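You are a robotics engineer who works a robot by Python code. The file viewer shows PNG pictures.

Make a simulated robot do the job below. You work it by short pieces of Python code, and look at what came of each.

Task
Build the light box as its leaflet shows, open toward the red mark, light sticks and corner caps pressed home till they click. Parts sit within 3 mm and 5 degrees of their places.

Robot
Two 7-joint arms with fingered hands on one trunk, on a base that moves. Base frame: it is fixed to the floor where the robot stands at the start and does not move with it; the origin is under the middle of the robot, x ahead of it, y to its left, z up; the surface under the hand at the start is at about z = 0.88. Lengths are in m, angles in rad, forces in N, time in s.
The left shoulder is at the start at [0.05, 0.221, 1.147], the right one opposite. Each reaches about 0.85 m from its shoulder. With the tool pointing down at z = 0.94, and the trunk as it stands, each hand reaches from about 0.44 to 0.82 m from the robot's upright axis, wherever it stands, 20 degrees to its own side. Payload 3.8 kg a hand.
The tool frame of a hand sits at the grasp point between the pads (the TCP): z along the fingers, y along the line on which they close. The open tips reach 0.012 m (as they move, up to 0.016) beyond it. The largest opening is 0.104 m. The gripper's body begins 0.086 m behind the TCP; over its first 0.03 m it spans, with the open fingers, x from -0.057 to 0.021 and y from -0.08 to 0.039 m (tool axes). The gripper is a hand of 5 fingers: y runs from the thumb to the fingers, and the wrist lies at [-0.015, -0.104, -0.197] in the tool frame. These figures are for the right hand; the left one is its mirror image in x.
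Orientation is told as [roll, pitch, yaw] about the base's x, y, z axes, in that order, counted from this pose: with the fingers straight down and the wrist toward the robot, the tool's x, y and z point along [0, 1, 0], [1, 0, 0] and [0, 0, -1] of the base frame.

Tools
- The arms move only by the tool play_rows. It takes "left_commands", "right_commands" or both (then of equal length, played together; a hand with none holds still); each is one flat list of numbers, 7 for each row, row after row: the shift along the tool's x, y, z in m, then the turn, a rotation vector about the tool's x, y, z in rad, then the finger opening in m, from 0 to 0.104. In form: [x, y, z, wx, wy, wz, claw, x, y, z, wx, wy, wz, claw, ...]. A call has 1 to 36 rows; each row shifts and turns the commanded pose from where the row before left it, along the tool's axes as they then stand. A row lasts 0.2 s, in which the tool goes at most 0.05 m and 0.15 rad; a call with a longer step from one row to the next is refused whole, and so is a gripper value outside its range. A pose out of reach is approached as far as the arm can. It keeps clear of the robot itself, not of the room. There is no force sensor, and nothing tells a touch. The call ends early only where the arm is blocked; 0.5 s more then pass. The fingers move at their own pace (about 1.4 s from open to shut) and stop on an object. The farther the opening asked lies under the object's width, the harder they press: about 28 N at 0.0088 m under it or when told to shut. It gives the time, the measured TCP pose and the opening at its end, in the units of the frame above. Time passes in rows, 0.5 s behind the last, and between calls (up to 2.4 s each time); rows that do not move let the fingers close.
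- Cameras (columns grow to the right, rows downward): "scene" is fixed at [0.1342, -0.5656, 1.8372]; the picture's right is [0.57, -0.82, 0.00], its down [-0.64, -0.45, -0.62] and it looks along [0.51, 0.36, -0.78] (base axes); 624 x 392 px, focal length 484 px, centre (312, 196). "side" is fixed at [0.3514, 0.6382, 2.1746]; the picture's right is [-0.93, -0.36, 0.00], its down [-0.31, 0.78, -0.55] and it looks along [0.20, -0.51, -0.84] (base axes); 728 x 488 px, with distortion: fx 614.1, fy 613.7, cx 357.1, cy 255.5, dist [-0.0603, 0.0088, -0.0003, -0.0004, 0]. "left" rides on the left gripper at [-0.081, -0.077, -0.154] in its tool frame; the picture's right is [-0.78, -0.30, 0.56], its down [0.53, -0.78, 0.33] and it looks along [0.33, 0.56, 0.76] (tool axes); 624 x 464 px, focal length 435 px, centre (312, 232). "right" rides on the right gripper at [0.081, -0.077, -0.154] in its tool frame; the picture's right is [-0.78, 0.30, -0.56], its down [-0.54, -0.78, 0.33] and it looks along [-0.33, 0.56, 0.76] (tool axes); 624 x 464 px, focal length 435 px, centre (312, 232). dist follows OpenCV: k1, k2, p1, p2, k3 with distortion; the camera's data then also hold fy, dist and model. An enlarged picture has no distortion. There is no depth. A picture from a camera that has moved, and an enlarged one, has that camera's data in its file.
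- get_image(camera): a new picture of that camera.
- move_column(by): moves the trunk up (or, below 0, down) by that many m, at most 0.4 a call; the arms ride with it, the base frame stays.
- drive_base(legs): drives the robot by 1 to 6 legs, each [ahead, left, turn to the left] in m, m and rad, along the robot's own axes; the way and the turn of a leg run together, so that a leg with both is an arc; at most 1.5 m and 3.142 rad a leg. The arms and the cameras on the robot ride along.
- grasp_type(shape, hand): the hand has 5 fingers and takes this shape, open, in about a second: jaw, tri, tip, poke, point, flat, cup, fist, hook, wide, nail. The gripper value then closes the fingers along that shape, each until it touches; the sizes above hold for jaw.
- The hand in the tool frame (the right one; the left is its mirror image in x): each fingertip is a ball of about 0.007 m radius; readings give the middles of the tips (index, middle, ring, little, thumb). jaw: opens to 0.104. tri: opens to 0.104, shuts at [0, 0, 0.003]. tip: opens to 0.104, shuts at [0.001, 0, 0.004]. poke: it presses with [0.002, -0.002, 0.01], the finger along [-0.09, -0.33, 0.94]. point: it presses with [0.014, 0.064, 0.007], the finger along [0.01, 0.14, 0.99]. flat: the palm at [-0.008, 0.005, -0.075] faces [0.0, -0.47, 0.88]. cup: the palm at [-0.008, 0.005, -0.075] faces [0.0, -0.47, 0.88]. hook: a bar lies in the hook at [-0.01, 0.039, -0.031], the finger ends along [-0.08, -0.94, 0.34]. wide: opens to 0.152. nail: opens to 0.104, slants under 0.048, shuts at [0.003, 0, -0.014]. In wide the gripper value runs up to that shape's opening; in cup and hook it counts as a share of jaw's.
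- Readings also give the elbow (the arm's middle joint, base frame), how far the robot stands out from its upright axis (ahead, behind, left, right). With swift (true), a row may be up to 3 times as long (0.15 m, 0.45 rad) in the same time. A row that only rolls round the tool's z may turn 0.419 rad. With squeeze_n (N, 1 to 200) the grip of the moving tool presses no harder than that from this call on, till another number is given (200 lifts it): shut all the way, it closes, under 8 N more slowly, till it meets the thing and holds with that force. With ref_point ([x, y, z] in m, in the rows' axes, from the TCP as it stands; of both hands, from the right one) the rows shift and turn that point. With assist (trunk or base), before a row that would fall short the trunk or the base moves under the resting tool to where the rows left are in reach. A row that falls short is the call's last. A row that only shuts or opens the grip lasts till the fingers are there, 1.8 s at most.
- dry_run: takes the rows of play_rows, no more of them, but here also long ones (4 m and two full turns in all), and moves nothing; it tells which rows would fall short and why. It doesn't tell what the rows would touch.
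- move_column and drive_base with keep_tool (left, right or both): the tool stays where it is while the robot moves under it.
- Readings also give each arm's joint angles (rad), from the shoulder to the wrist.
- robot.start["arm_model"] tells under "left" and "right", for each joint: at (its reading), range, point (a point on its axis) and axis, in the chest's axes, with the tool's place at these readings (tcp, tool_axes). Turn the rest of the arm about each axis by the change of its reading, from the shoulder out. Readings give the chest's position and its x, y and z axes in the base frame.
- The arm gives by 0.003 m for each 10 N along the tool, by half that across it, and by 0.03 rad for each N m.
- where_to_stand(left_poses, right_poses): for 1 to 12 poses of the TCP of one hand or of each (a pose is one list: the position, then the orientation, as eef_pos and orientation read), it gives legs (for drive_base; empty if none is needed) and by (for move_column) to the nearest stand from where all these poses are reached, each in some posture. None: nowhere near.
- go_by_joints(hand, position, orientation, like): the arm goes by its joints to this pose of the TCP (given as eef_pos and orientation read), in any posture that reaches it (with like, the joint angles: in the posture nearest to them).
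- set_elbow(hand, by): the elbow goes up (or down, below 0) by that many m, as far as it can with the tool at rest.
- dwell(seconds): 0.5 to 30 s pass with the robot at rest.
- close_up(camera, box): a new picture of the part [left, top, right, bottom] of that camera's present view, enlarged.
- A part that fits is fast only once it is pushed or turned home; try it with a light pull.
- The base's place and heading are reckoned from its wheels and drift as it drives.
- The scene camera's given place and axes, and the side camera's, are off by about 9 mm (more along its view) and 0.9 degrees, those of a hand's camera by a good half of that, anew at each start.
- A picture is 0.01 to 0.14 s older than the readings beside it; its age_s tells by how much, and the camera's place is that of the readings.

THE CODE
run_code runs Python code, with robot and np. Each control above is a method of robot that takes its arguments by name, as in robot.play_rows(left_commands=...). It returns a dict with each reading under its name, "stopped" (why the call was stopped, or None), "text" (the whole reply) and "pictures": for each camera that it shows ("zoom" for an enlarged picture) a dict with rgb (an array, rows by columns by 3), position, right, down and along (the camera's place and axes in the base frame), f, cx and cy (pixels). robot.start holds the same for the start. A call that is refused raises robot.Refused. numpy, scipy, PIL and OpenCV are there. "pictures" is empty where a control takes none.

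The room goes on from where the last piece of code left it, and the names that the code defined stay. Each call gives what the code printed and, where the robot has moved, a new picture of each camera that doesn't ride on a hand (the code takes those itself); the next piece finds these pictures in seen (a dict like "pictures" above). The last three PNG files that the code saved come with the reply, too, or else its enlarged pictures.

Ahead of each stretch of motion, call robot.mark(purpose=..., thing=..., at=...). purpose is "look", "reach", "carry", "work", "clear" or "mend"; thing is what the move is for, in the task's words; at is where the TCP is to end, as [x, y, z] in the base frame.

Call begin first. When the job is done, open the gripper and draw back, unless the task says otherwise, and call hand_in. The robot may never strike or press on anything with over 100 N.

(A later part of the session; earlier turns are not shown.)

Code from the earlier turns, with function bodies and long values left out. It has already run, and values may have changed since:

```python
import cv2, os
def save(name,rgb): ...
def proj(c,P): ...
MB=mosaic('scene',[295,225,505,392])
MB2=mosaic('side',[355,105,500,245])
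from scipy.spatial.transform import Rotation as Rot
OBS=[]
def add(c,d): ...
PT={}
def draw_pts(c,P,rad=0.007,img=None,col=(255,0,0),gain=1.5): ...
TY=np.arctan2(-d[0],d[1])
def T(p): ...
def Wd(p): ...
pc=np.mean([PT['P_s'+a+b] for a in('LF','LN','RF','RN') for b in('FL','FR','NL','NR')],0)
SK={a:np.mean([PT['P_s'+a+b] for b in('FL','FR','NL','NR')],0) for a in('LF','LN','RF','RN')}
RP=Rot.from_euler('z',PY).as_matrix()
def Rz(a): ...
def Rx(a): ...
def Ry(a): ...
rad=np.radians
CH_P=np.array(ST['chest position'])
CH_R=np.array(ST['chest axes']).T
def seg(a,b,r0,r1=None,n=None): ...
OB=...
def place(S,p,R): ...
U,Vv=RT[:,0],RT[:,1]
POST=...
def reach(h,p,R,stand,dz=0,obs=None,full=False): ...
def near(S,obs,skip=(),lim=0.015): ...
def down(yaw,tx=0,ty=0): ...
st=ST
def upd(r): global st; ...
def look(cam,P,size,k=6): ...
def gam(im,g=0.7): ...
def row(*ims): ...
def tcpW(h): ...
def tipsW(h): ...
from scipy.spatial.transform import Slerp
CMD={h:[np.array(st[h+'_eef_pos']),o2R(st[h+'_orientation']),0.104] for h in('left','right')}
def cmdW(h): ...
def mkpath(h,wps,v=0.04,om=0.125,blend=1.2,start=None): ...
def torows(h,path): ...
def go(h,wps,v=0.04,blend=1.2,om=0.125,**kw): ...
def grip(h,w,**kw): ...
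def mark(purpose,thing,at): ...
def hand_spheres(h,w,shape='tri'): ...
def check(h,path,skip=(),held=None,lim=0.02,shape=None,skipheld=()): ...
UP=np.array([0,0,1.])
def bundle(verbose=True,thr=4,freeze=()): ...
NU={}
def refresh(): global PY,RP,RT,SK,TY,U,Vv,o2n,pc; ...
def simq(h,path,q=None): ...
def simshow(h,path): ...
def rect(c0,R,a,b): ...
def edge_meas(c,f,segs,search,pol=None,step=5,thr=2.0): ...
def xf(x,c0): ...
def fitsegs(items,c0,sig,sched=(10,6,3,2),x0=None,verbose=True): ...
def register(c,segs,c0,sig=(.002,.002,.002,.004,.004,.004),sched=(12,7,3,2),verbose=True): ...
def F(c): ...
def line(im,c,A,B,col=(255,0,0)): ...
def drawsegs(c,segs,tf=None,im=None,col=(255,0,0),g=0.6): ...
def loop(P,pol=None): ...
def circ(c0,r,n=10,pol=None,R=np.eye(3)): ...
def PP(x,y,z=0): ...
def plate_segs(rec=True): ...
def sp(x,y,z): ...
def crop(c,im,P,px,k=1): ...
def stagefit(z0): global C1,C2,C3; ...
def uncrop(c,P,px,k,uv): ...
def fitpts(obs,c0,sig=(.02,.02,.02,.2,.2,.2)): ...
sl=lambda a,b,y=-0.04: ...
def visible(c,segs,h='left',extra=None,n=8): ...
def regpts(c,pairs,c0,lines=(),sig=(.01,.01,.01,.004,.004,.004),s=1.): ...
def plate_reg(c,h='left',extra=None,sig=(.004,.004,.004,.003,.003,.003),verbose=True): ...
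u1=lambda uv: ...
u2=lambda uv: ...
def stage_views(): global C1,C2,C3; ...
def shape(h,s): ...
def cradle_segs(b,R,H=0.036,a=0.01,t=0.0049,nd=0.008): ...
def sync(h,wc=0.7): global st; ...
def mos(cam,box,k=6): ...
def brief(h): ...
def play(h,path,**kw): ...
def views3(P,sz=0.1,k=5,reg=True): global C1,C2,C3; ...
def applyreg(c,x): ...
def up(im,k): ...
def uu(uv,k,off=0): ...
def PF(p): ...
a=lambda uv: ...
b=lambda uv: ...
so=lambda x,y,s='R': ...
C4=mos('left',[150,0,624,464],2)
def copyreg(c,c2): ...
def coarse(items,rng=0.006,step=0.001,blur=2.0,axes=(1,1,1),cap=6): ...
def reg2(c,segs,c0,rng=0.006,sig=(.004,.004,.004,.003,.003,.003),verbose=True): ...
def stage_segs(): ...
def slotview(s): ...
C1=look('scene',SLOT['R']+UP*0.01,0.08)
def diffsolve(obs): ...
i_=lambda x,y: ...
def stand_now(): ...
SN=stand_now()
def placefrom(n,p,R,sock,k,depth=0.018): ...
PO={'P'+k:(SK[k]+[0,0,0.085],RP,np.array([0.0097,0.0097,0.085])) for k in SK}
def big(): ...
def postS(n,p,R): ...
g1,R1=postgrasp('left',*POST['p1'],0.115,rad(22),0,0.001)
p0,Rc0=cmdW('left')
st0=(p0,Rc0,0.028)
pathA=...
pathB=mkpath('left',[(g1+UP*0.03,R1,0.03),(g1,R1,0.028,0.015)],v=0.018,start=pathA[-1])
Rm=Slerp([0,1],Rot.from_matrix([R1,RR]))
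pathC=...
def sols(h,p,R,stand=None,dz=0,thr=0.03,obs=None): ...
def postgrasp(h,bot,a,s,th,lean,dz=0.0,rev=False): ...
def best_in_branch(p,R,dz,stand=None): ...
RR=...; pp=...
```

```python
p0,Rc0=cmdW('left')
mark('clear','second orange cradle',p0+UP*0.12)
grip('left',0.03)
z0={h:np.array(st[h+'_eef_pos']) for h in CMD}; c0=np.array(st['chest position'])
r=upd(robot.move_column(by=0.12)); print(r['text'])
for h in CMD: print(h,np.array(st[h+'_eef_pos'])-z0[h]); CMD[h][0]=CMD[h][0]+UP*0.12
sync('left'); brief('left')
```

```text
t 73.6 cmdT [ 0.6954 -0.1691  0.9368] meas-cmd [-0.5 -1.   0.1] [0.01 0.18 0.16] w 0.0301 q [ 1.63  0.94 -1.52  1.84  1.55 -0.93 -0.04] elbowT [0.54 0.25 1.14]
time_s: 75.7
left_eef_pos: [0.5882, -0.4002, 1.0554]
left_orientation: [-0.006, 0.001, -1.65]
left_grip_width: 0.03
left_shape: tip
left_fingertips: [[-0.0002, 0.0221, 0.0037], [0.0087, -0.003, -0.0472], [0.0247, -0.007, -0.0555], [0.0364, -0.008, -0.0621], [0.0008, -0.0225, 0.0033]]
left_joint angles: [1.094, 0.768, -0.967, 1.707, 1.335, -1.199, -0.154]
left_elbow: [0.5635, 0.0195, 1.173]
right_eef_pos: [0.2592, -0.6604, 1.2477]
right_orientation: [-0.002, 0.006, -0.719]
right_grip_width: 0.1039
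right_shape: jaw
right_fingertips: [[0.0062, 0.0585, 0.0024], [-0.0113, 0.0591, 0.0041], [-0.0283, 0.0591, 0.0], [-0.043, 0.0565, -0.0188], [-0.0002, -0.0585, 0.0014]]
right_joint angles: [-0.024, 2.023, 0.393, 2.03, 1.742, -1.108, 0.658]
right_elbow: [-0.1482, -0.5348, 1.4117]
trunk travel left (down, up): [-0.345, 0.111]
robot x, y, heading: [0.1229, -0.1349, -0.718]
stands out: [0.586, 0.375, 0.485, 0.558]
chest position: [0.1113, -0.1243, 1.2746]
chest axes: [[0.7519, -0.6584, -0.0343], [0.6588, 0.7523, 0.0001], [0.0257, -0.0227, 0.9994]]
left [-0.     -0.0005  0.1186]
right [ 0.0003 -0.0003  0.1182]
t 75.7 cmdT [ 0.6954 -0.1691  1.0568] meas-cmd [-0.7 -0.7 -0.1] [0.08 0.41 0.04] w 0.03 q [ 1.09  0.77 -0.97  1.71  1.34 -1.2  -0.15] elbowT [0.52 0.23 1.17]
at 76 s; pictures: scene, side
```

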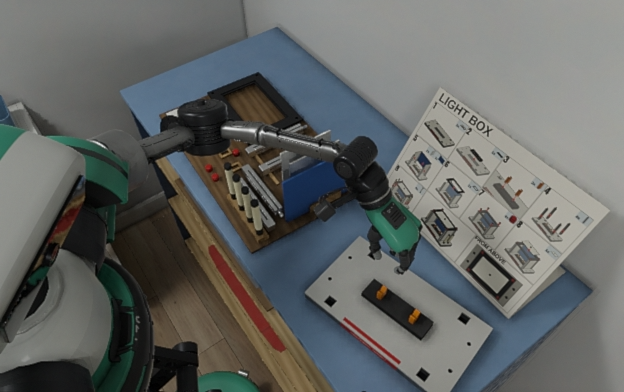

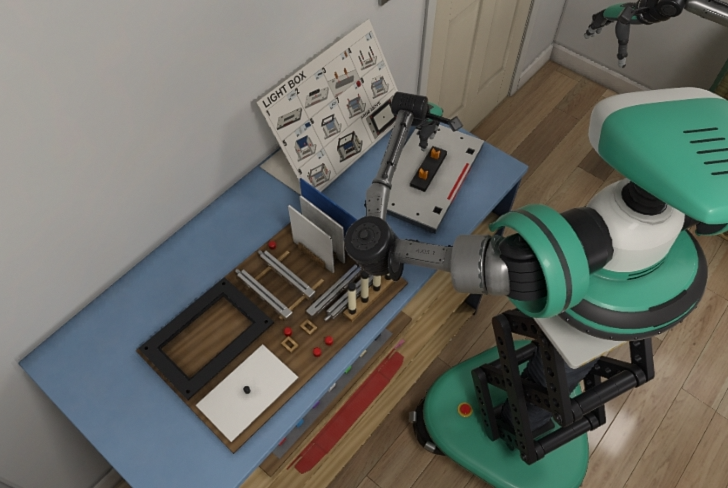

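```python
def upd_chest():
    global CH_P,CH_R,SN
    x,y,h=st['robot x, y, heading']; CH_P=Rz(-h)@(np.array(st['chest position'])-[x,y,0]); CH_R=Rz(-h)@np.array(st['chest axes']).T; SN=stand_now()
upd_chest(); print(CH_P)
def dry(h,path):
    if len(path)>36: path=[path[int(i)] for i in np.linspace(0,len(path)-1,36).round()]
    print(len(path),'rows:',[l for l in robot.dry_run(**{h+'_commands':torows(h,path)[0]})['text'].split('\n') if 'fingertips' not in l])
g1,R1=postgrasp('left',*POST['p1'],0.115,rad(18),0,0.001)
print(reach('left',g1,R1,SN,0,big()))
pathA=mkpath('left',[(Wd([0.69,-0.03,1.11]),down(TY-0.5),0.06),(Wd([0.71,0.27,1.11]),down(TY+1.1),0.095),(g1+UP*0.10,R1,0.1)],v=0.045,om=0.135)
check('left',pathA,skip=('crL','stage')); simshow('left',pathA)
pathB=mkpath('left',[(g1+UP*0.03,R1,0.03),(g1,R1,0.028,0.015)],v=0.018,start=pathA[-1])
pp,RR=placefrom('p1',g1,R1,'RN',-1,depth=-0.008); Rm=Slerp([0,1],Rot.from_matrix([R1,RR]))
pathC=mkpath('left',[(g1+UP*0.03,R1,0,0.015),(g1+UP*0.13-U*0.03,Rm(0.1).as_matrix(),0),(Wd([0.70,0.25,1.18]),Rm(0.35).as_matrix(),0),(Wd([0.68,-0.08,1.19]),Rm(0.85).as_matrix(),0),(pp+UP*0.07,RR,0),(pp,RR,0,0.02)],v=0.045,om=0.135,start=pathB[-1])
check('left',pathC,skip=('p1',),held=postS('p1',g1,R1),skipheld=('p1','railN','railF','tray','table'),shape='tri'); simshow('left',pathA+pathB+pathC)
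o=simq('left',pathA+pathB+pathC); print(np.array([np.r_[a[0],a[3]] for a in o])[::5].round(2))
dry('left',pathA+pathB+pathC)
```

```text
[-0.0157  0.0004  1.2746]
(np.float64(0.4142680910969653), array([ 1.381 ,  1.0034, -1.8126,  0.8191,  1.1953, -1.5886,  1.7356]), np.float64(0.5924793916234062))
25 rows; near: {}
sim: err 0.0001 arm near {} end q [ 1.09  1.08 -0.93  1.    0.66 -1.96  1.55] margins [1.87 0.94 1.6  0.28 1.54 0.04 1.25] elbow end [0.495 0.293 1.21 ]
28 rows; near: {'frR': (3.9, 0), 'railF': (9.3, 0), 'tray': (10.3, 0), 'table': (16.8, 0), 'held-c1': (14.3, 0), 'held-frR': (19.2, 0), 'held-frN': (19.3, 0), 'held-frF': (19.6, 0), 'held-plate': (3.5, 27)}
sim: err 0.0001 arm near {'w1': (27.4, 33), 's3': (32.2, 59), 's4': (31.9, 61)} end q [ 0.77  0.48 -1.25  1.83 -0.38 -0.98  2.7 ] margins [1.87 0.76 1.32 0.05 1.47 0.04 0.3 ] elbow end [0.486 0.152 1.079]
[[ 1.09  0.78 -0.97  1.72  1.33 -1.2  -0.14  0.53  0.22  1.18]
 [ 1.05  1.13 -0.88  2.09  1.12 -1.28  0.56  0.49  0.31  1.21]
 [ 1.    1.42 -0.82  2.23  1.01 -1.45  1.12  0.43  0.36  1.25]
 [ 0.97  1.6  -0.83  2.16  0.99 -1.64  1.54  0.4   0.38  1.28]
 [ 0.94  1.46 -0.86  1.73  0.91 -1.89  1.72  0.42  0.37  1.25]
 [ 1.08  1.08 -0.93  1.    0.66 -1.96  1.55  0.49  0.29  1.21]
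 [ 0.99  1.   -0.95  0.89  0.67 -1.81  1.6   0.5   0.28  1.18]
 [ 0.98  0.98 -0.96  0.85  0.67 -1.78  1.61  0.5   0.27  1.18]
 [ 0.86  1.54 -0.73  1.67  1.09 -1.82  1.74  0.41  0.38  1.27]
 [ 1.02  1.8  -0.72  2.23  1.37 -1.41  2.    0.35  0.4   1.32]
 [ 0.95  1.42 -0.83  2.47  0.69 -1.11  2.44  0.43  0.36  1.25]
 [ 0.88  0.65 -1.14  2.11 -0.07 -1.15  2.54  0.51  0.19  1.12]
 [ 0.78  0.48 -1.25  1.83 -0.37 -0.98  2.7   0.49  0.15  1.08]]
36 rows: ['every row is in reach']
at 76 s; pictures: scene, side
```

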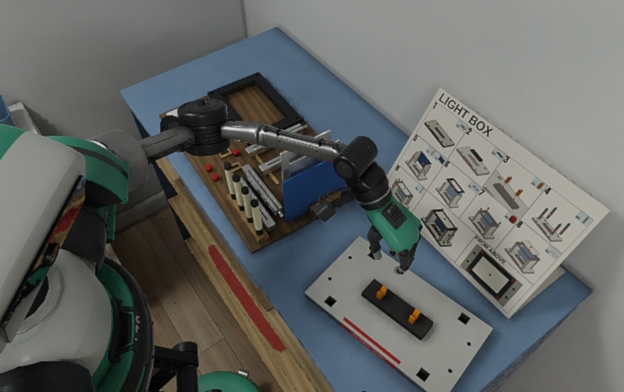

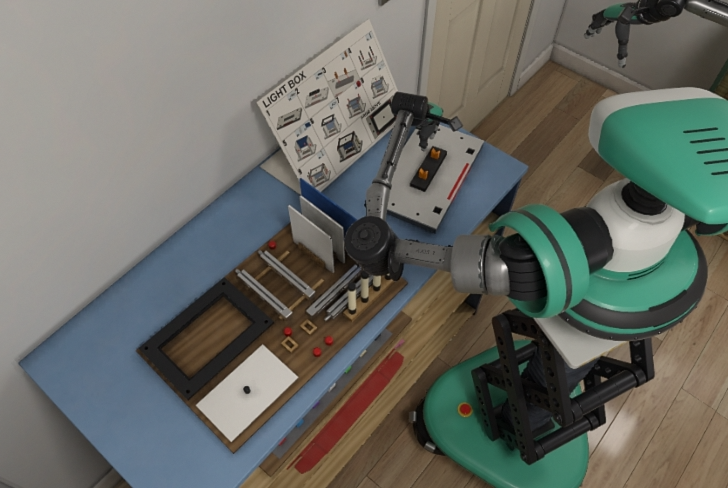

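```python
mark('reach','first post (leaflet step 4)',g1)
play('left',pathA); shape('left','tri'); sync('left')
def post_model(bot,Rp,L=0.168,a=0.0097,g=0.003):
    """Rp: columns = two cross axes and the long axis"""
    P=lambda x,y,z:bot+Rp@np.array([x,y,z]); S=[]
    for sx in(1,-1):
        for sy in(1,-1): S.append((P(sx*a,sy*a,0.002),P(sx*a,sy*a,L)))
    for z in(0.002,L): S+=loop([P(a,a,z),P(a,-a,z),P(-a,-a,z),P(-a,a,z)])
    S.append((P(0,0,L),P(0,0,L+0.02)))
    return S
def lyingR(n): a=POST[n][1]; return np.stack([np.cross(UP,a),UP,a],1)
C3=mos('left',[150,0,624,464],2)
im=draw_pts(C3,[PT[n] for n in PT if n[0] not in 'TP' and not n.startswith('st') and not n.startswith('slot')],0.0008,img=draw_pts(C3,tipsW('left')[[0,1,4]],img=gam(C3['rgb'])))
for n in('p1','p2'): drawsegs(C3,post_model(POST[n][0],lyingR(n)),im=im,col=(0,0,255))
save('a.png',im)
```

```text
t 81.1 cmdT [0.7745 0.3553 1.0135] meas-cmd [0.  1.5 2.4] [ 0.06 -0.22  0.1 ] w 0.0961 q [ 1.1   1.08 -0.94  1.    0.67 -1.96  1.55] elbowT [0.48 0.3  1.21]
0.0959 [[-0.009, 0.0592, 0.0028], [0.0094, 0.055, 0.004], [0.0247, -0.007, -0.0555], [0.0364, -0.008, -0.0621], [0.0004, -0.0578, 0.0017]]
at 86 s; pictures: scene, side, a.png
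```

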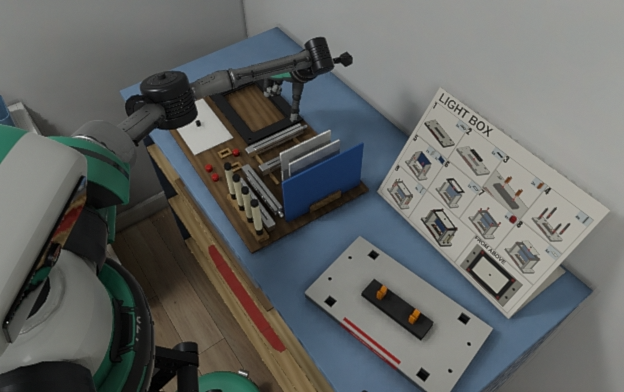

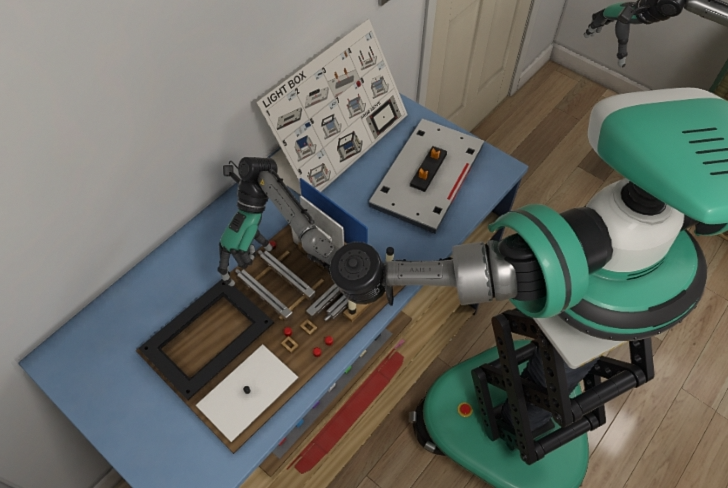

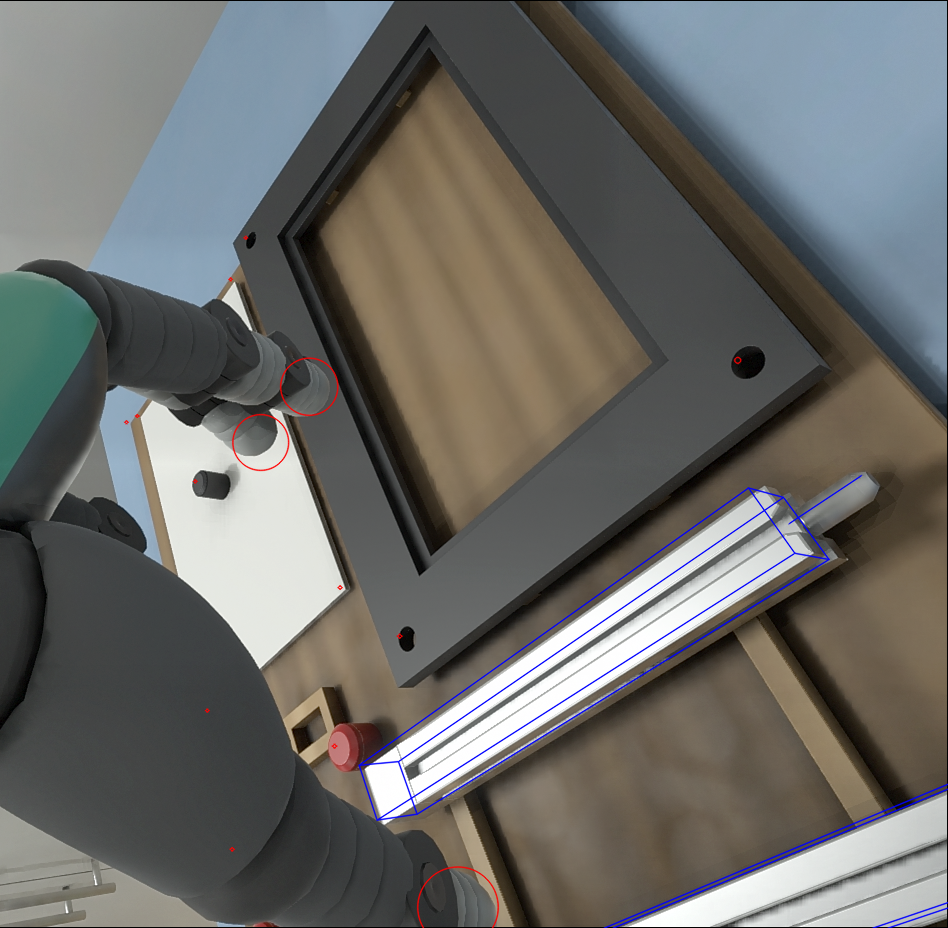

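```python
pk=dict(fC=(748,362),fD=(406,639),fB=(251,240),lFR=(345,590),lFL=(236,281),lNL=(141,417))
regpts(C3,[(PT[k],v) for k,v in pk.items()],tcpW('left')[0])
add(C3,pk)
add(C4,{n:proj(C4['_f'],PT[n])[0] for n in('P_FR','P_hRN','P_sRNFL','P_sRNFR','P_sRNNL','P_sRNNR','P_redFR','P_redNR')}); 
OBS.append((C4,'P_redFL',proj(C4['_f'],PT['P_redFL'])[0]))
c_=bundle.__code__
bundle.__code__=c_.replace(co_consts=tuple((k.replace(co_consts=tuple({0.0008:0.0013,0.002:0.003}.get(a,a) if isinstance(a,float) else a for a in k.co_consts)) if hasattr(k,'co_name') and k.co_name=='prior' else k) for k in c_.co_consts))
pc_old=pc.copy(); f1=PT['fD'].copy(); bundle(); refresh(); print('moved',pc-pc_old,PT['fD']-f1)
REG={'scene':register(MB,plate_segs(),pc),'side':register(MB2,plate_segs(),pc)}
C3.pop('_f'); NUk=NU.pop(('left',tuple(C3['st']['left_eef_pos'])))
regpts(C3,[(PT[k],v) for k,v in pk.items()],tcpW('left')[0])
im=draw_pts(C3,tipsW('left')[[0,1,4]],img=gam(C3['rgb']))
for n in('p1','p2'): drawsegs(C3,post_model(POST[n][0],lyingR(n)),im=im,col=(0,0,255))
save('a.png',im[330:,200:])
```

```text
cam is off by [-0.8  2.   1.2] [ 0.18 -0.11 -0.06] res [-0.1  0.4 -0.  -0.2 -0.1 -0.7  0.6 -0.1 -0.6 -0.1  0.2  0.6]
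{'scene': array([ 0.0017,  0.0004, -0.0085, -0.0059, -0.013 ,  0.004 ]), 'side': array([-0.002 ,  0.0012,  0.0052, -0.0001, -0.0041,  0.0055]), 'left': array([-0.0033,  0.0015,  0.0059, -0.0059, -0.0061,  0.0074]), 'right': array([ 0.0002,  0.0002,  0.0167, -0.0058, -0.0033,  0.0085])} {0: array([0., 0., 0.]), 1: array([ 0.0059,  0.0029, -0.0262])}
noise [('left', [0.4, 1.5, -0.6, -4.3, -0.3, 0.6]), ('right', [-0.5, -1.3, -0.6, -0.9, 2.8, -0.2]), ('left', [0.9, -0.3, 0.2, 1.4, -3.6, 2.6]), ('left', [-0.0, 0.0, -0.9, 3.1, 1.7, -2.9]), ('left', [1.1, -1.5, 0.3, -1.0, 1.4, 2.7]), ('left', [-0.7, 1.0, 0.8, 1.9, -0.6, 0.9]), ('left', [-1.2, 0.7, 0.9, 0.1, 0.6, -2.0])]
scene 0.95; side 0.91 ('stNR', [-2.1, -3.6]); left 0.67; scene 0.52; side 0.87; right 0.36; scene 0.97; scene 1.67; side 0.97; side 1.09; left 2.54 ('left:mid', [4.5, -2.1]); right 1.15; scene 1.24 ('left:th', [-1.6, -3.8]); side 2.41 ('left:th', [-3.9, 2.8]); left 0.47; scene 0.92; side 0.71; left 0.68; left 0.39; left 0.37; left 0.07; 
scale 1.008399556537319 res 0.00032789458304416375
plate [ 0.5785 -0.4521  0.9081] -6.1576992322308195 tray -21.566453596655563
moved [ 0.0005 -0.0001 -0.0004] [ 0.0005 -0.0001 -0.0006]
fit [-0.32  0.06  0.86] [-0.01 -0.11  0.01] sd [0.16 0.04 0.35 0.08 0.08 0.03] [(403, 0.29)]
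fit [0.22 1.4  1.83] [ 0.03 -0.09  0.04] sd [0.15 0.73 0.85 0.06 0.09 0.04] [(304, 0.32)]
cam is off by [-0.9  1.   0.8] [ 0.12 -0.1   0.05] res [-0.1  0.2 -0.  -0.2 -0.1 -0.6  0.4 -0.1 -0.5 -0.   0.2  0.6]
at 86 s; pictures: a.png
```

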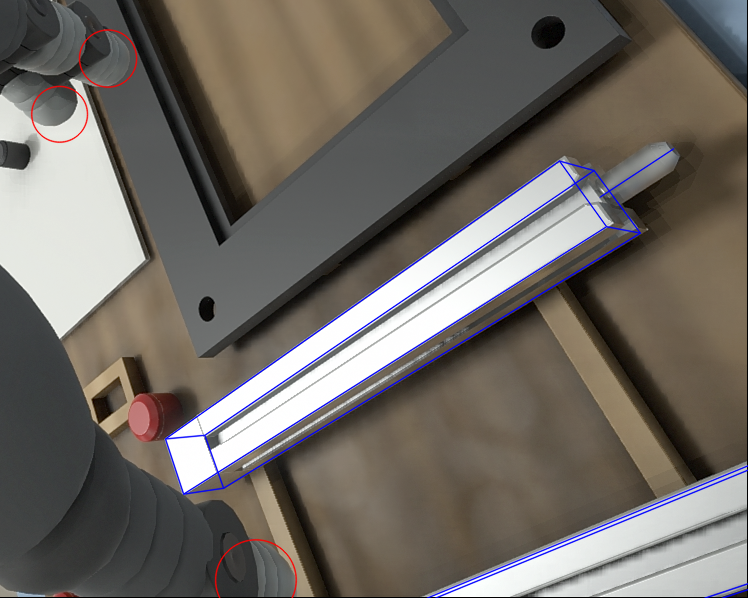

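```python
g1,R1=postgrasp('left',*POST['p1'],0.115,rad(18),0,0.001); bias=np.array([-0.0009,0.0013,0.0012])
pathB=mkpath('left',[(g1-bias+UP*0.03,R1,0.03),(g1-bias,R1,0.028,0.015)],v=0.018); check('left',pathB,skip=('p1',))
play('left',pathB)
C3=look('left',g1,0.11,3); C2=look('side',g1+UP*0.01,0.13); applyreg(C2,REG['side'])
save('a.png',row(drawsegs(C3,post_model(POST['p1'][0],lyingR('p1'),L=0.17),im=draw_pts(C3,tipsW('left')[[0,1,4]],img=gam(C3['rgb'])),col=(0,0,255)),up(gam(C2['rgb']),2.5)))
print(st['left_fingertips'])
```

```text
10 rows; near: {'frR': (2.6, 9), 'railF': (6.8, 9), 'tray': (7.7, 9), 'table': (14.2, 9)}
t 90.1 cmdT [0.7763 0.3543 0.9118] meas-cmd [-0.8 -1.   0.8] [ 0.06 -0.08 -0.04] w 0.0272 q [ 0.97  0.94 -0.95  0.8   0.65 -1.76  1.61] elbowT [0.49 0.28 1.18]
[[-0.0083, 0.0215, 0.0042], [0.0094, 0.0211, 0.0038], [0.0247, -0.007, -0.0555], [0.0364, -0.008, -0.0621], [0.0003, -0.0214, 0.0035]]
at 90 s; pictures: scene, side, a.png
```

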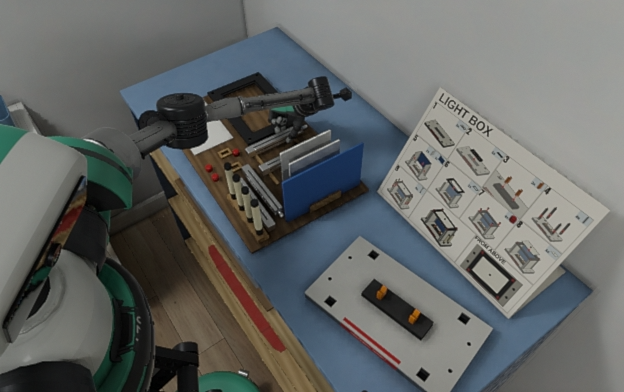

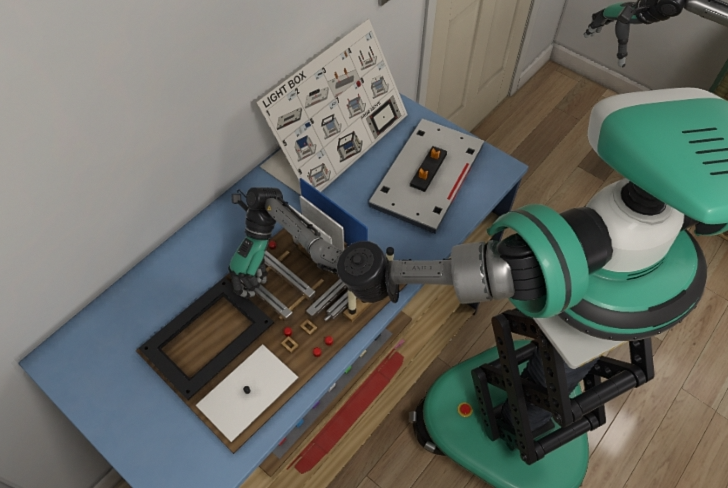

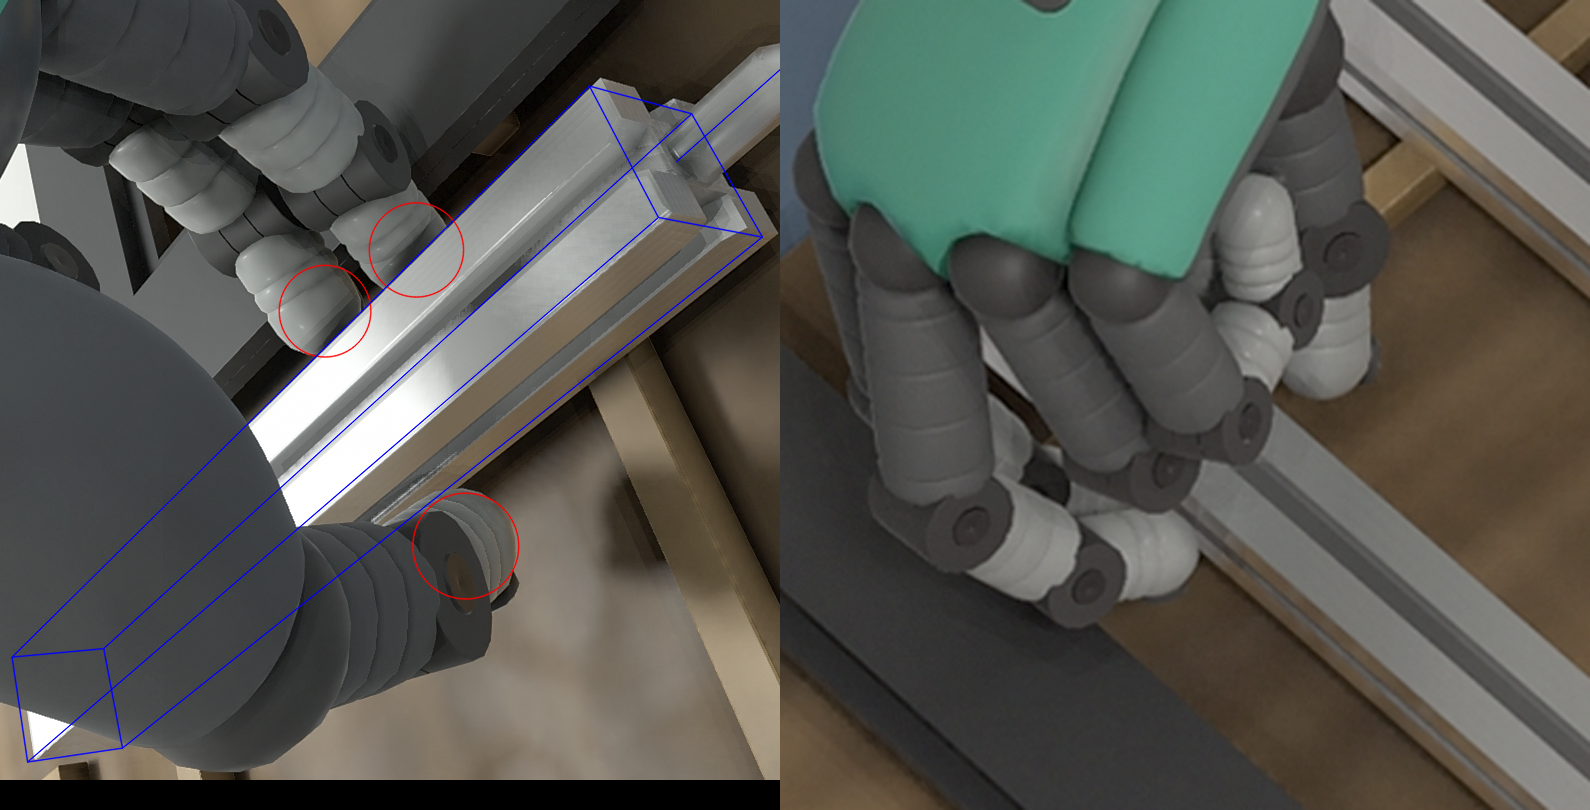

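```python
grip('left',0.0,squeeze_n=26); print(st['left_fingertips'])
C3a=look('left',g1,0.11,3)
pp,RR=placefrom('p1',g1,R1,'RN',-1,depth=-0.008)
mark('carry','first post',pp-UP*0.026)
p0,Rc0=cmdW('left'); go('left',[(p0+UP*0.04,None,None)],v=0.015,blend=0.8); print(st['left_fingertips'])
C3=look('left',g1+UP*0.04,0.11,3); C2=look('side',g1+UP*0.04-U*0.03,0.2); applyreg(C2,REG['side'])
pm=post_model(POST['p1'][0]+UP*0.04,lyingR('p1'),L=0.171)
save('a.png',row(drawsegs(C3,pm,col=(0,0,255),g=0.7),up(drawsegs(C2,pm,col=(0,0,255),g=0.7),1.6)))
```

```text
t 91.4 cmdT [0.7763 0.3543 0.9118] meas-cmd [-0.4 -0.9  0.6] [ 0.07 -0.1  -0.1 ] w 0.012 q [ 0.97  0.94 -0.95  0.8   0.64 -1.76  1.61] elbowT [0.48 0.27 1.17]
[[-0.0078, 0.0153, 0.0041], [0.008, 0.0141, 0.0038], [0.0243, -0.0071, -0.06], [0.0363, -0.008, -0.066], [0.0, -0.0134, 0.0032]]
t 92.7 cmdT [0.7763 0.3543 0.9518] meas-cmd [1.2 0.1 0.9] [ 0.   -0.26 -0.04] w 0.0121 q [ 1.    1.   -0.92  0.9   0.64 -1.84  1.59] elbowT [0.49 0.29 1.19]
[[-0.0095, 0.0139, 0.0043], [0.0059, 0.0153, 0.0037], [0.0246, -0.0039, -0.0666], [0.0372, -0.0049, -0.0718], [-0.0011, -0.0148, 0.0031]]
at 93 s; pictures: scene, side, a.png
```

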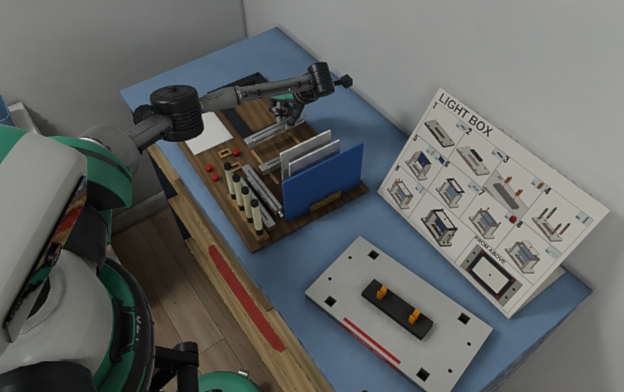

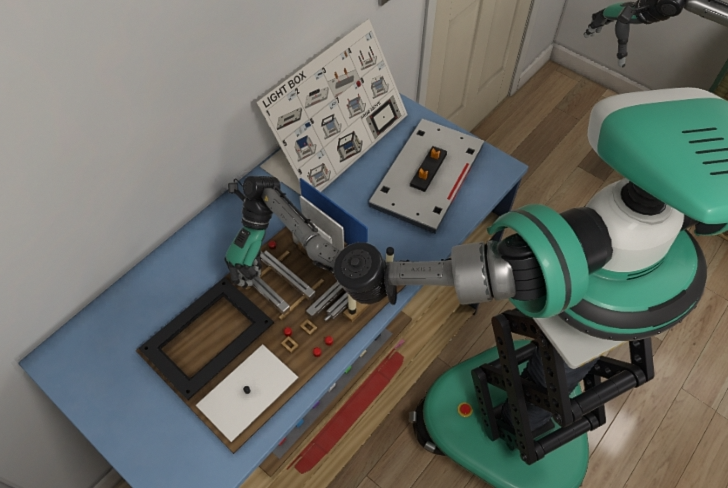

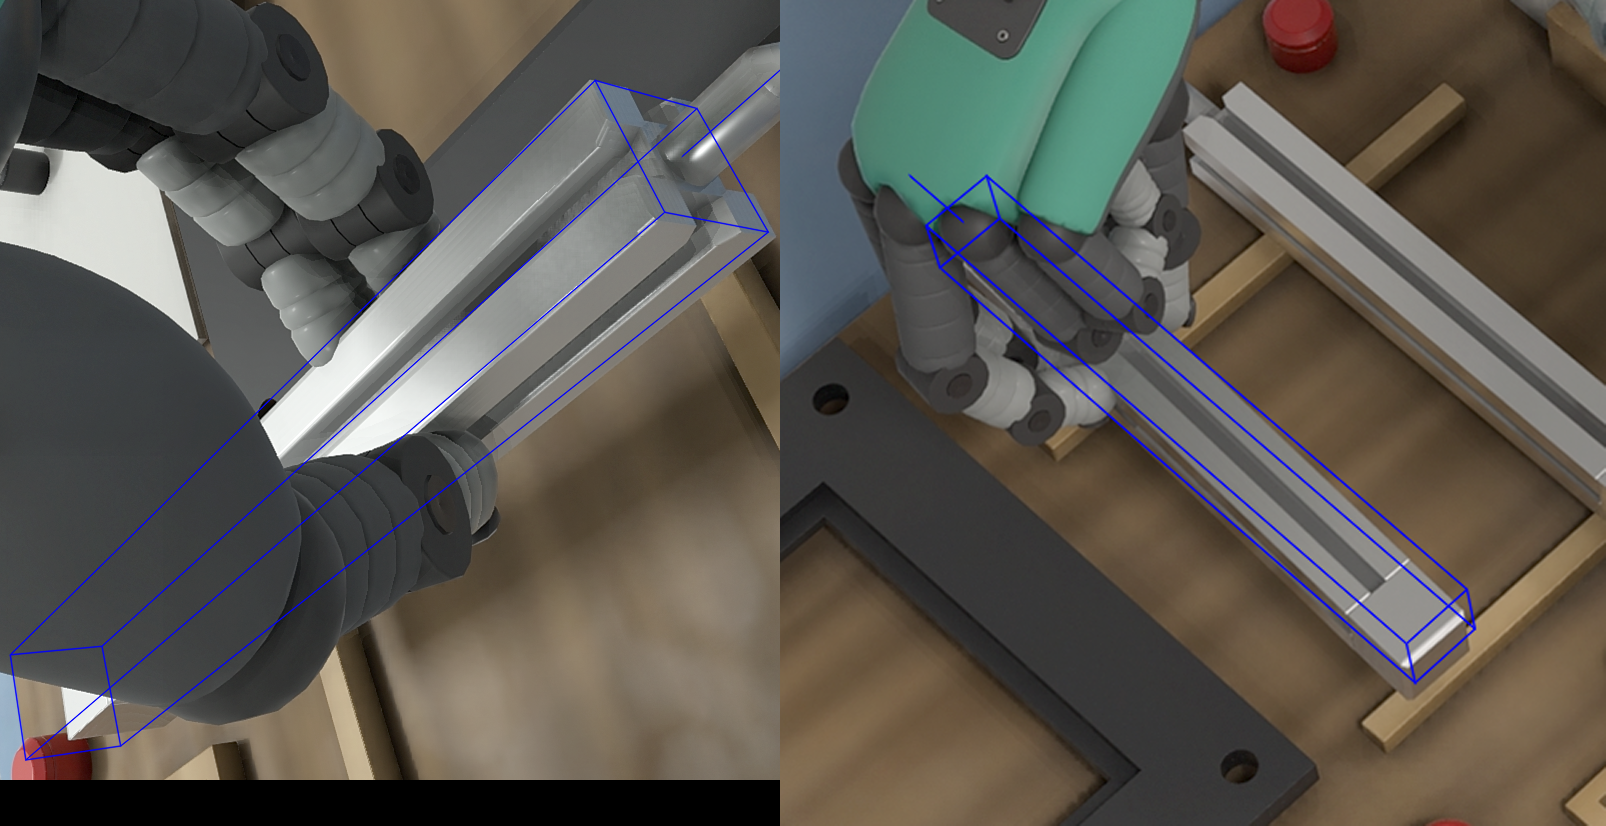

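```python
held1=postS('p1',g1,R1); OB.pop('p1',None)
pp,RR=placefrom('p1',g1,R1,'RN',-1,depth=-0.03); Rm=Slerp([0,1],Rot.from_matrix([R1,RR]))
pathC=mkpath('left',[(g1+UP*0.14-U*0.03,Rm(0.1).as_matrix(),0),(Wd([0.71,0.25,1.19]),Rm(0.35).as_matrix(),0),(Wd([0.69,-0.08,1.20]),Rm(0.85).as_matrix(),0),(pp+UP*0.06,RR,0),(pp,RR,0,0.02)],v=0.04,om=0.125)
check('left',pathC,held=held1); simshow('left',pathC)
play('left',pathC)
def post_views(sock,h=0.03):
    global C1,C2,C3
    b=SK[sock]+UP*h
    C1=look('scene',b+UP*0.08,(0.16,0.2)); C2=look('side',b+UP*0.08,(0.14,0.22)); applyreg(C1,REG['scene']); applyreg(C2,REG['side'])
    C3=look('left',b+UP*0.15,0.11,3)
post_views('RN')
pm=post_model(SK['RN']+UP*0.03,RP,L=0.171); sk=loop(rect(SK['RN'],RP,.0101,.0101))
save('a.png',row(*[up(drawsegs(c,sk,im=drawsegs(c,pm,col=(0,0,255),g=0.7),col=(0,200,0)),k) for c,k in((C1,1.4),(C2,1.7),(C3,0.8))]))
```

```text
28 rows; near: {}
sim: err 0.0001 arm near {'s3': (33.1, 26), 's4': (33.8, 27)} end q [ 0.79  0.48 -1.21  1.86 -0.32 -1.    2.64] margins [1.94 0.82 1.35 0.09 1.49 0.1  0.36] elbow end [0.489 0.151 1.082]
t 98.8 cmdT [ 0.6614 -0.3343  1.0542] meas-cmd [-0.9  0.3  1.2] [ 0.37 -0.09  0.11] w 0.0112 q [ 0.78  0.48 -1.2   1.87 -0.32 -1.01  2.62] elbowT [0.48 0.16 1.08]
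at 99 s; pictures: scene, side, a.png
```

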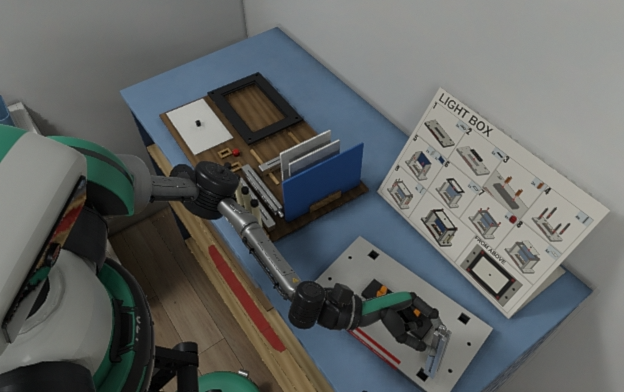

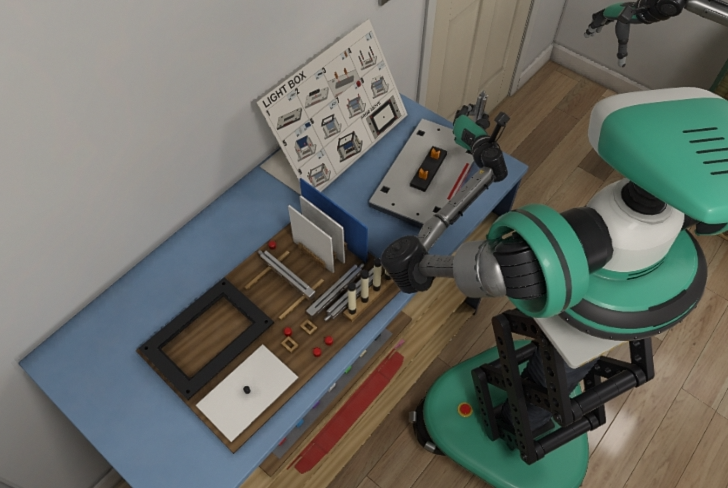

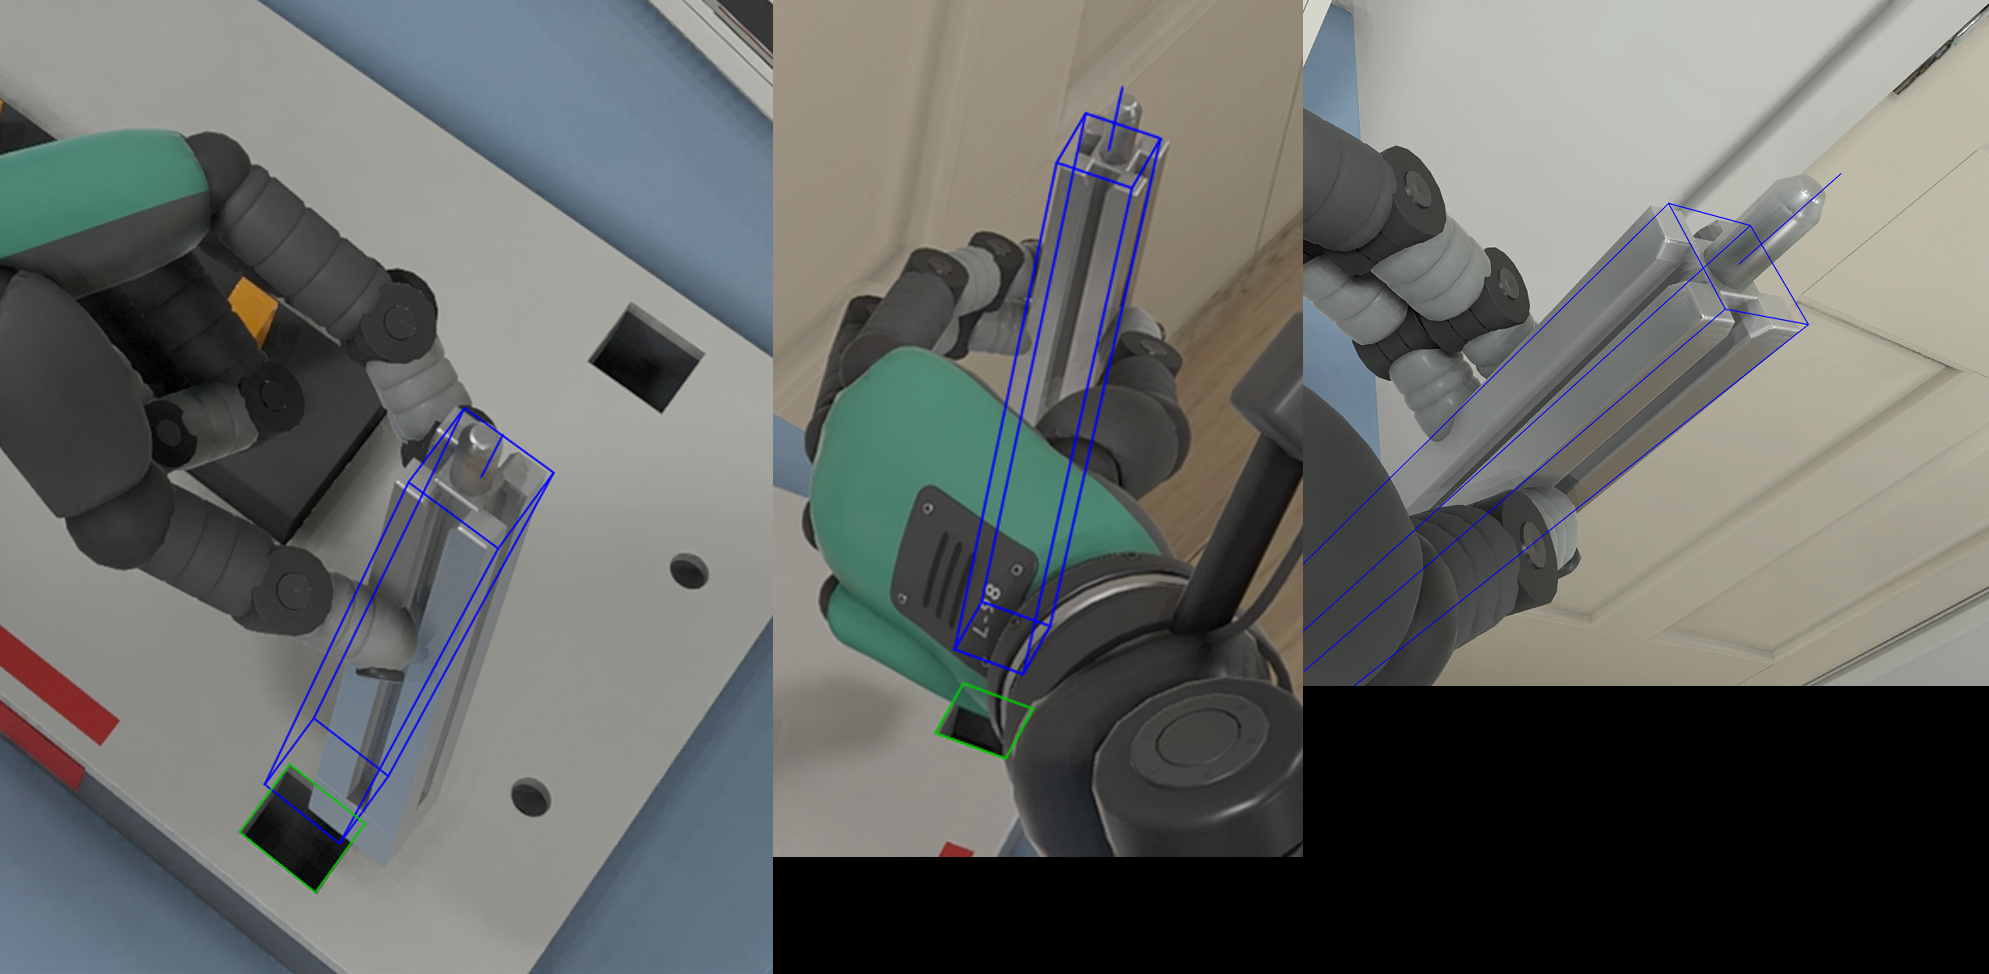

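```python
PL=0.170; PA=0.0097
def pk_(b,sx,sy,z,a=PA): return b+RP@[sx*a,sy*a,z]
def enh(c,lo=2,hi=99.5,sat=1.5):
    im=c['rgb'].astype(np.float32); lab=cv2.cvtColor(c['rgb'],cv2.COLOR_RGB2LAB); lab[...,0]=cv2.createCLAHE(3.0,(4,4)).apply(lab[...,0]); lab[...,1:]=np.clip(128+(lab[...,1:].astype(float)-128)*sat,0,255); return cv2.cvtColor(lab,cv2.COLOR_LAB2RGB)
def postrep(x,b,sock):
    tf=xf(x,b); print('foot',PF(tf(b))-PF(SK[sock]),'tilt/yaw (plate axes, deg)',np.degrees(x[3:]@RP).round(2),'top',PF(tf(b+UP*PL))-PF(SK[sock])); return tf
b0=SK['RN']+UP*0.03; a=lambda uv:uu(uv,1.4); b=lambda uv:uu(uv,1.7,773)
x=fitpts([(C1,pk_(b0,0,0,PL+.019),a((479,436))),(C1,pk_(b0,-1,1,PL),a((398,482))),(C1,pk_(b0,-1,-1,PL),a((487,547))),(C1,pk_(b0,-1,1,0.001),a((310,807))),(C1,pk_(b0,-1,-1,0.001),a((386,864))),
 (C2,pk_(b0,0,0,PL+.019),b((1129,101))),(C2,pk_(b0,1,1,PL),b((1059,166))),(C2,pk_(b0,-1,1,PL),b((1139,194))),(C2,pk_(b0,-1,-1,PL),b((1168,143)))],b0)
tf=postrep(x,b0,'RN'); pm=post_model(b0,RP,L=PL)
def dots(c,im,P,k=1,col=(255,0,0),org=(0,0)):
    for u in proj(F(c),P): cv2.circle(im,(int(((u[0]-org[0])+0.5)*k*16-8),int(((u[1]-org[1])+0.5)*k*16-8)),32,col,-1,cv2.LINE_AA,4)
    return im
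def zc(c,P,px,k,pts=None,pts2=None,im=None):
    u=proj(F(c),P)[0].astype(int); px=(px,px) if np.isscalar(px) else px; o=(max(0,u[0]-px[0]),max(0,u[1]-px[1])); im=up((enh(c) if im is None else im)[o[1]:u[1]+px[1],o[0]:u[0]+px[0]],k).copy()
    if pts is not None: dots(c,im,pts,k,org=o)
    if pts2 is not None: dots(c,im,pts2,k,(0,255,0),org=o)
    c['_z']=(np.array(o),k); return im
def pcorners(b): return np.array([pk_(b,sx,sy,z) for sx in(1,-1) for sy in(1,-1) for z in(0.001,0.02,PL)]+[pk_(b,0,0,PL+.019)])
PC_=tf(pcorners(b0))
save('a.png',row(zc(C1,tf(b0+UP*0.09),(130,190),2.4,PC_),zc(C2,tf(b0+UP*0.16),(70,110),4,PC_)))
```

```text
res [ 1.8 -1.1 -2.   1.5 -1.1  0.8  0.1 -0.5  0.2  0.3 -1.  -1.8  1.5  0.8 -1.5  0.5 -0.8 -1.1] sd [0.25 0.24 0.26 0.08 0.09 0.66]
foot [  2.34 -10.38  32.22] tilt/yaw (plate axes, deg) [-4.02 -1.48 -0.45] top [ -1.99   1.54 201.75]
at 99 s; pictures: a.png
```

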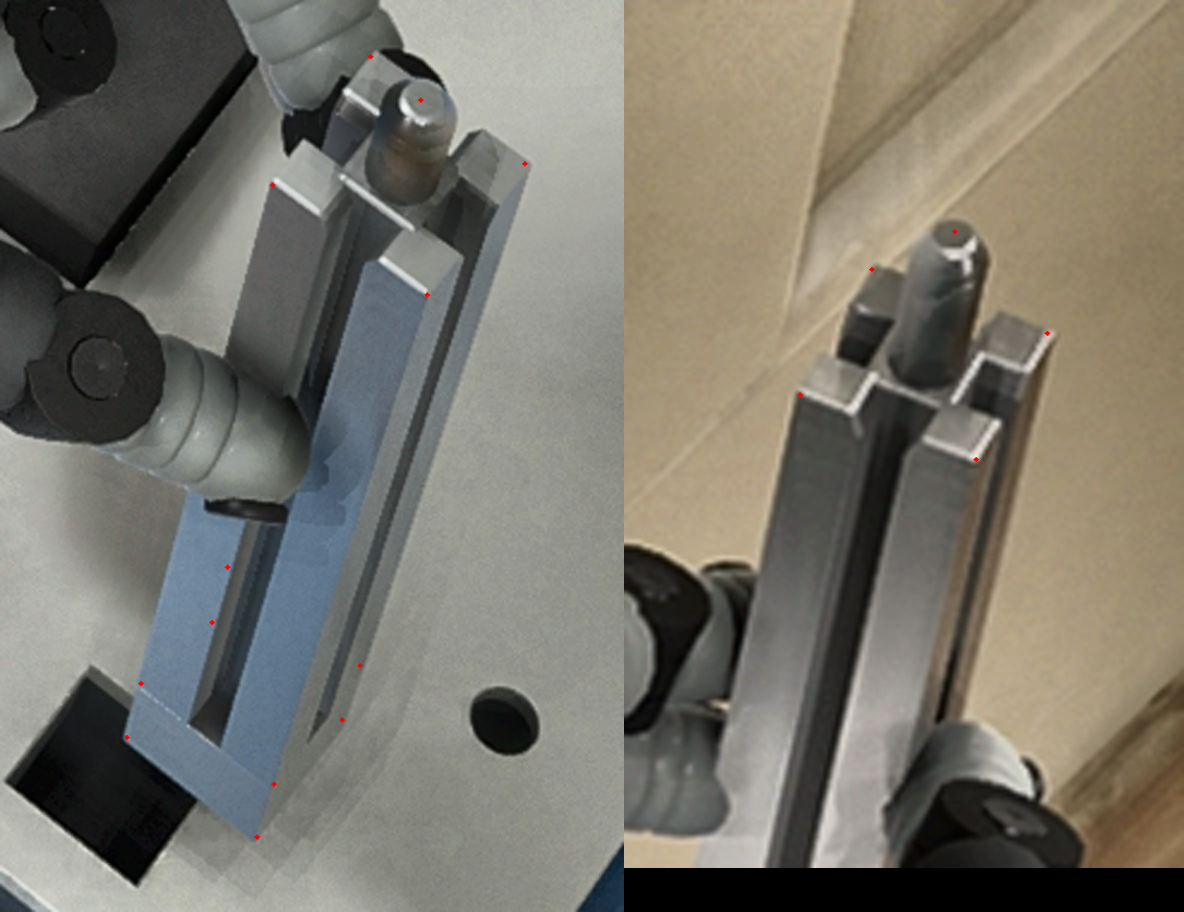

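```python
def corrected(h,x,c0,target):
    Rr=Rot.from_rotvec(x[3:]).as_matrix(); p,R=cmdW(h); return target+Rr.T@(p-(c0+x[:3])),Rr.T@R
p1,Rn=corrected('left',x,b0,SK['RN']+UP*0.004)
path=mkpath('left',[(p1+UP*0.008,Rn,None,0.008),(p1,Rn,None,0.005)],om=0.03,blend=0.8); check('left',path); simshow('left',path+[(p1-UP*0.024,Rn,0)])
play('left',path)
b0=SK['RN']+UP*0.004; post_views('RN',0.004); PC_=pcorners(b0)
def postpic(b0,sock,PC_=None):
    PC_=pcorners(b0) if PC_ is None else PC_; sk=rect(SK[sock],RP,.0101,.0101)
    i1=zc(C1,b0+UP*0.005,(60,70),4,PC_,sk); z1=C1['_z']; i2=zc(C1,b0+UP*(PL+0.005),(60,70),4,PC_); z2=C1['_z']; i3=zc(C2,b0+UP*(PL+0.005),(45,56),5,PC_); z3=C2['_z']
    global ZZ; ZZ=[(C1,z1,0),(C1,z2,i1.shape[1]),(C2,z3,i1.shape[1]+i2.shape[1])]; L=[i1,i2,i3]
    L.append(zc(C2,b0+UP*0.005,(45,56),5,PC_,sk)); ZZ.append((C2,C2['_z'],sum(i.shape[1] for i in L[:3])))
    save('a.png',row(*L))
def ob(P,uv):
    c,(o,k),off=[z for z in ZZ if z[2]<=uv[0]][-1]; return (c,P,o+uu(uv,k,off))
postpic(b0,'RN')
```

```text
6 rows; near: {}
sim: err 0.0 arm near {'s3': (33.8, 2), 's4': (33.2, 6)} end q [ 0.74  0.46 -1.23  1.78 -0.34 -0.98  2.64] margins [1.89 0.86 1.33 0.65 2.53 0.98 0.36] elbow end [0.478 0.149 1.072]
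t 100.2 cmdT [ 0.6613 -0.3319  1.0267] meas-cmd [-0.4  0.4  1. ] [ 0.   -0.04  0.17] w 0.0112 q [ 0.76  0.47 -1.21  1.84 -0.28 -1.02  2.59] elbowT [0.48 0.16 1.08]
at 100 s; pictures: scene, side, a.png
```

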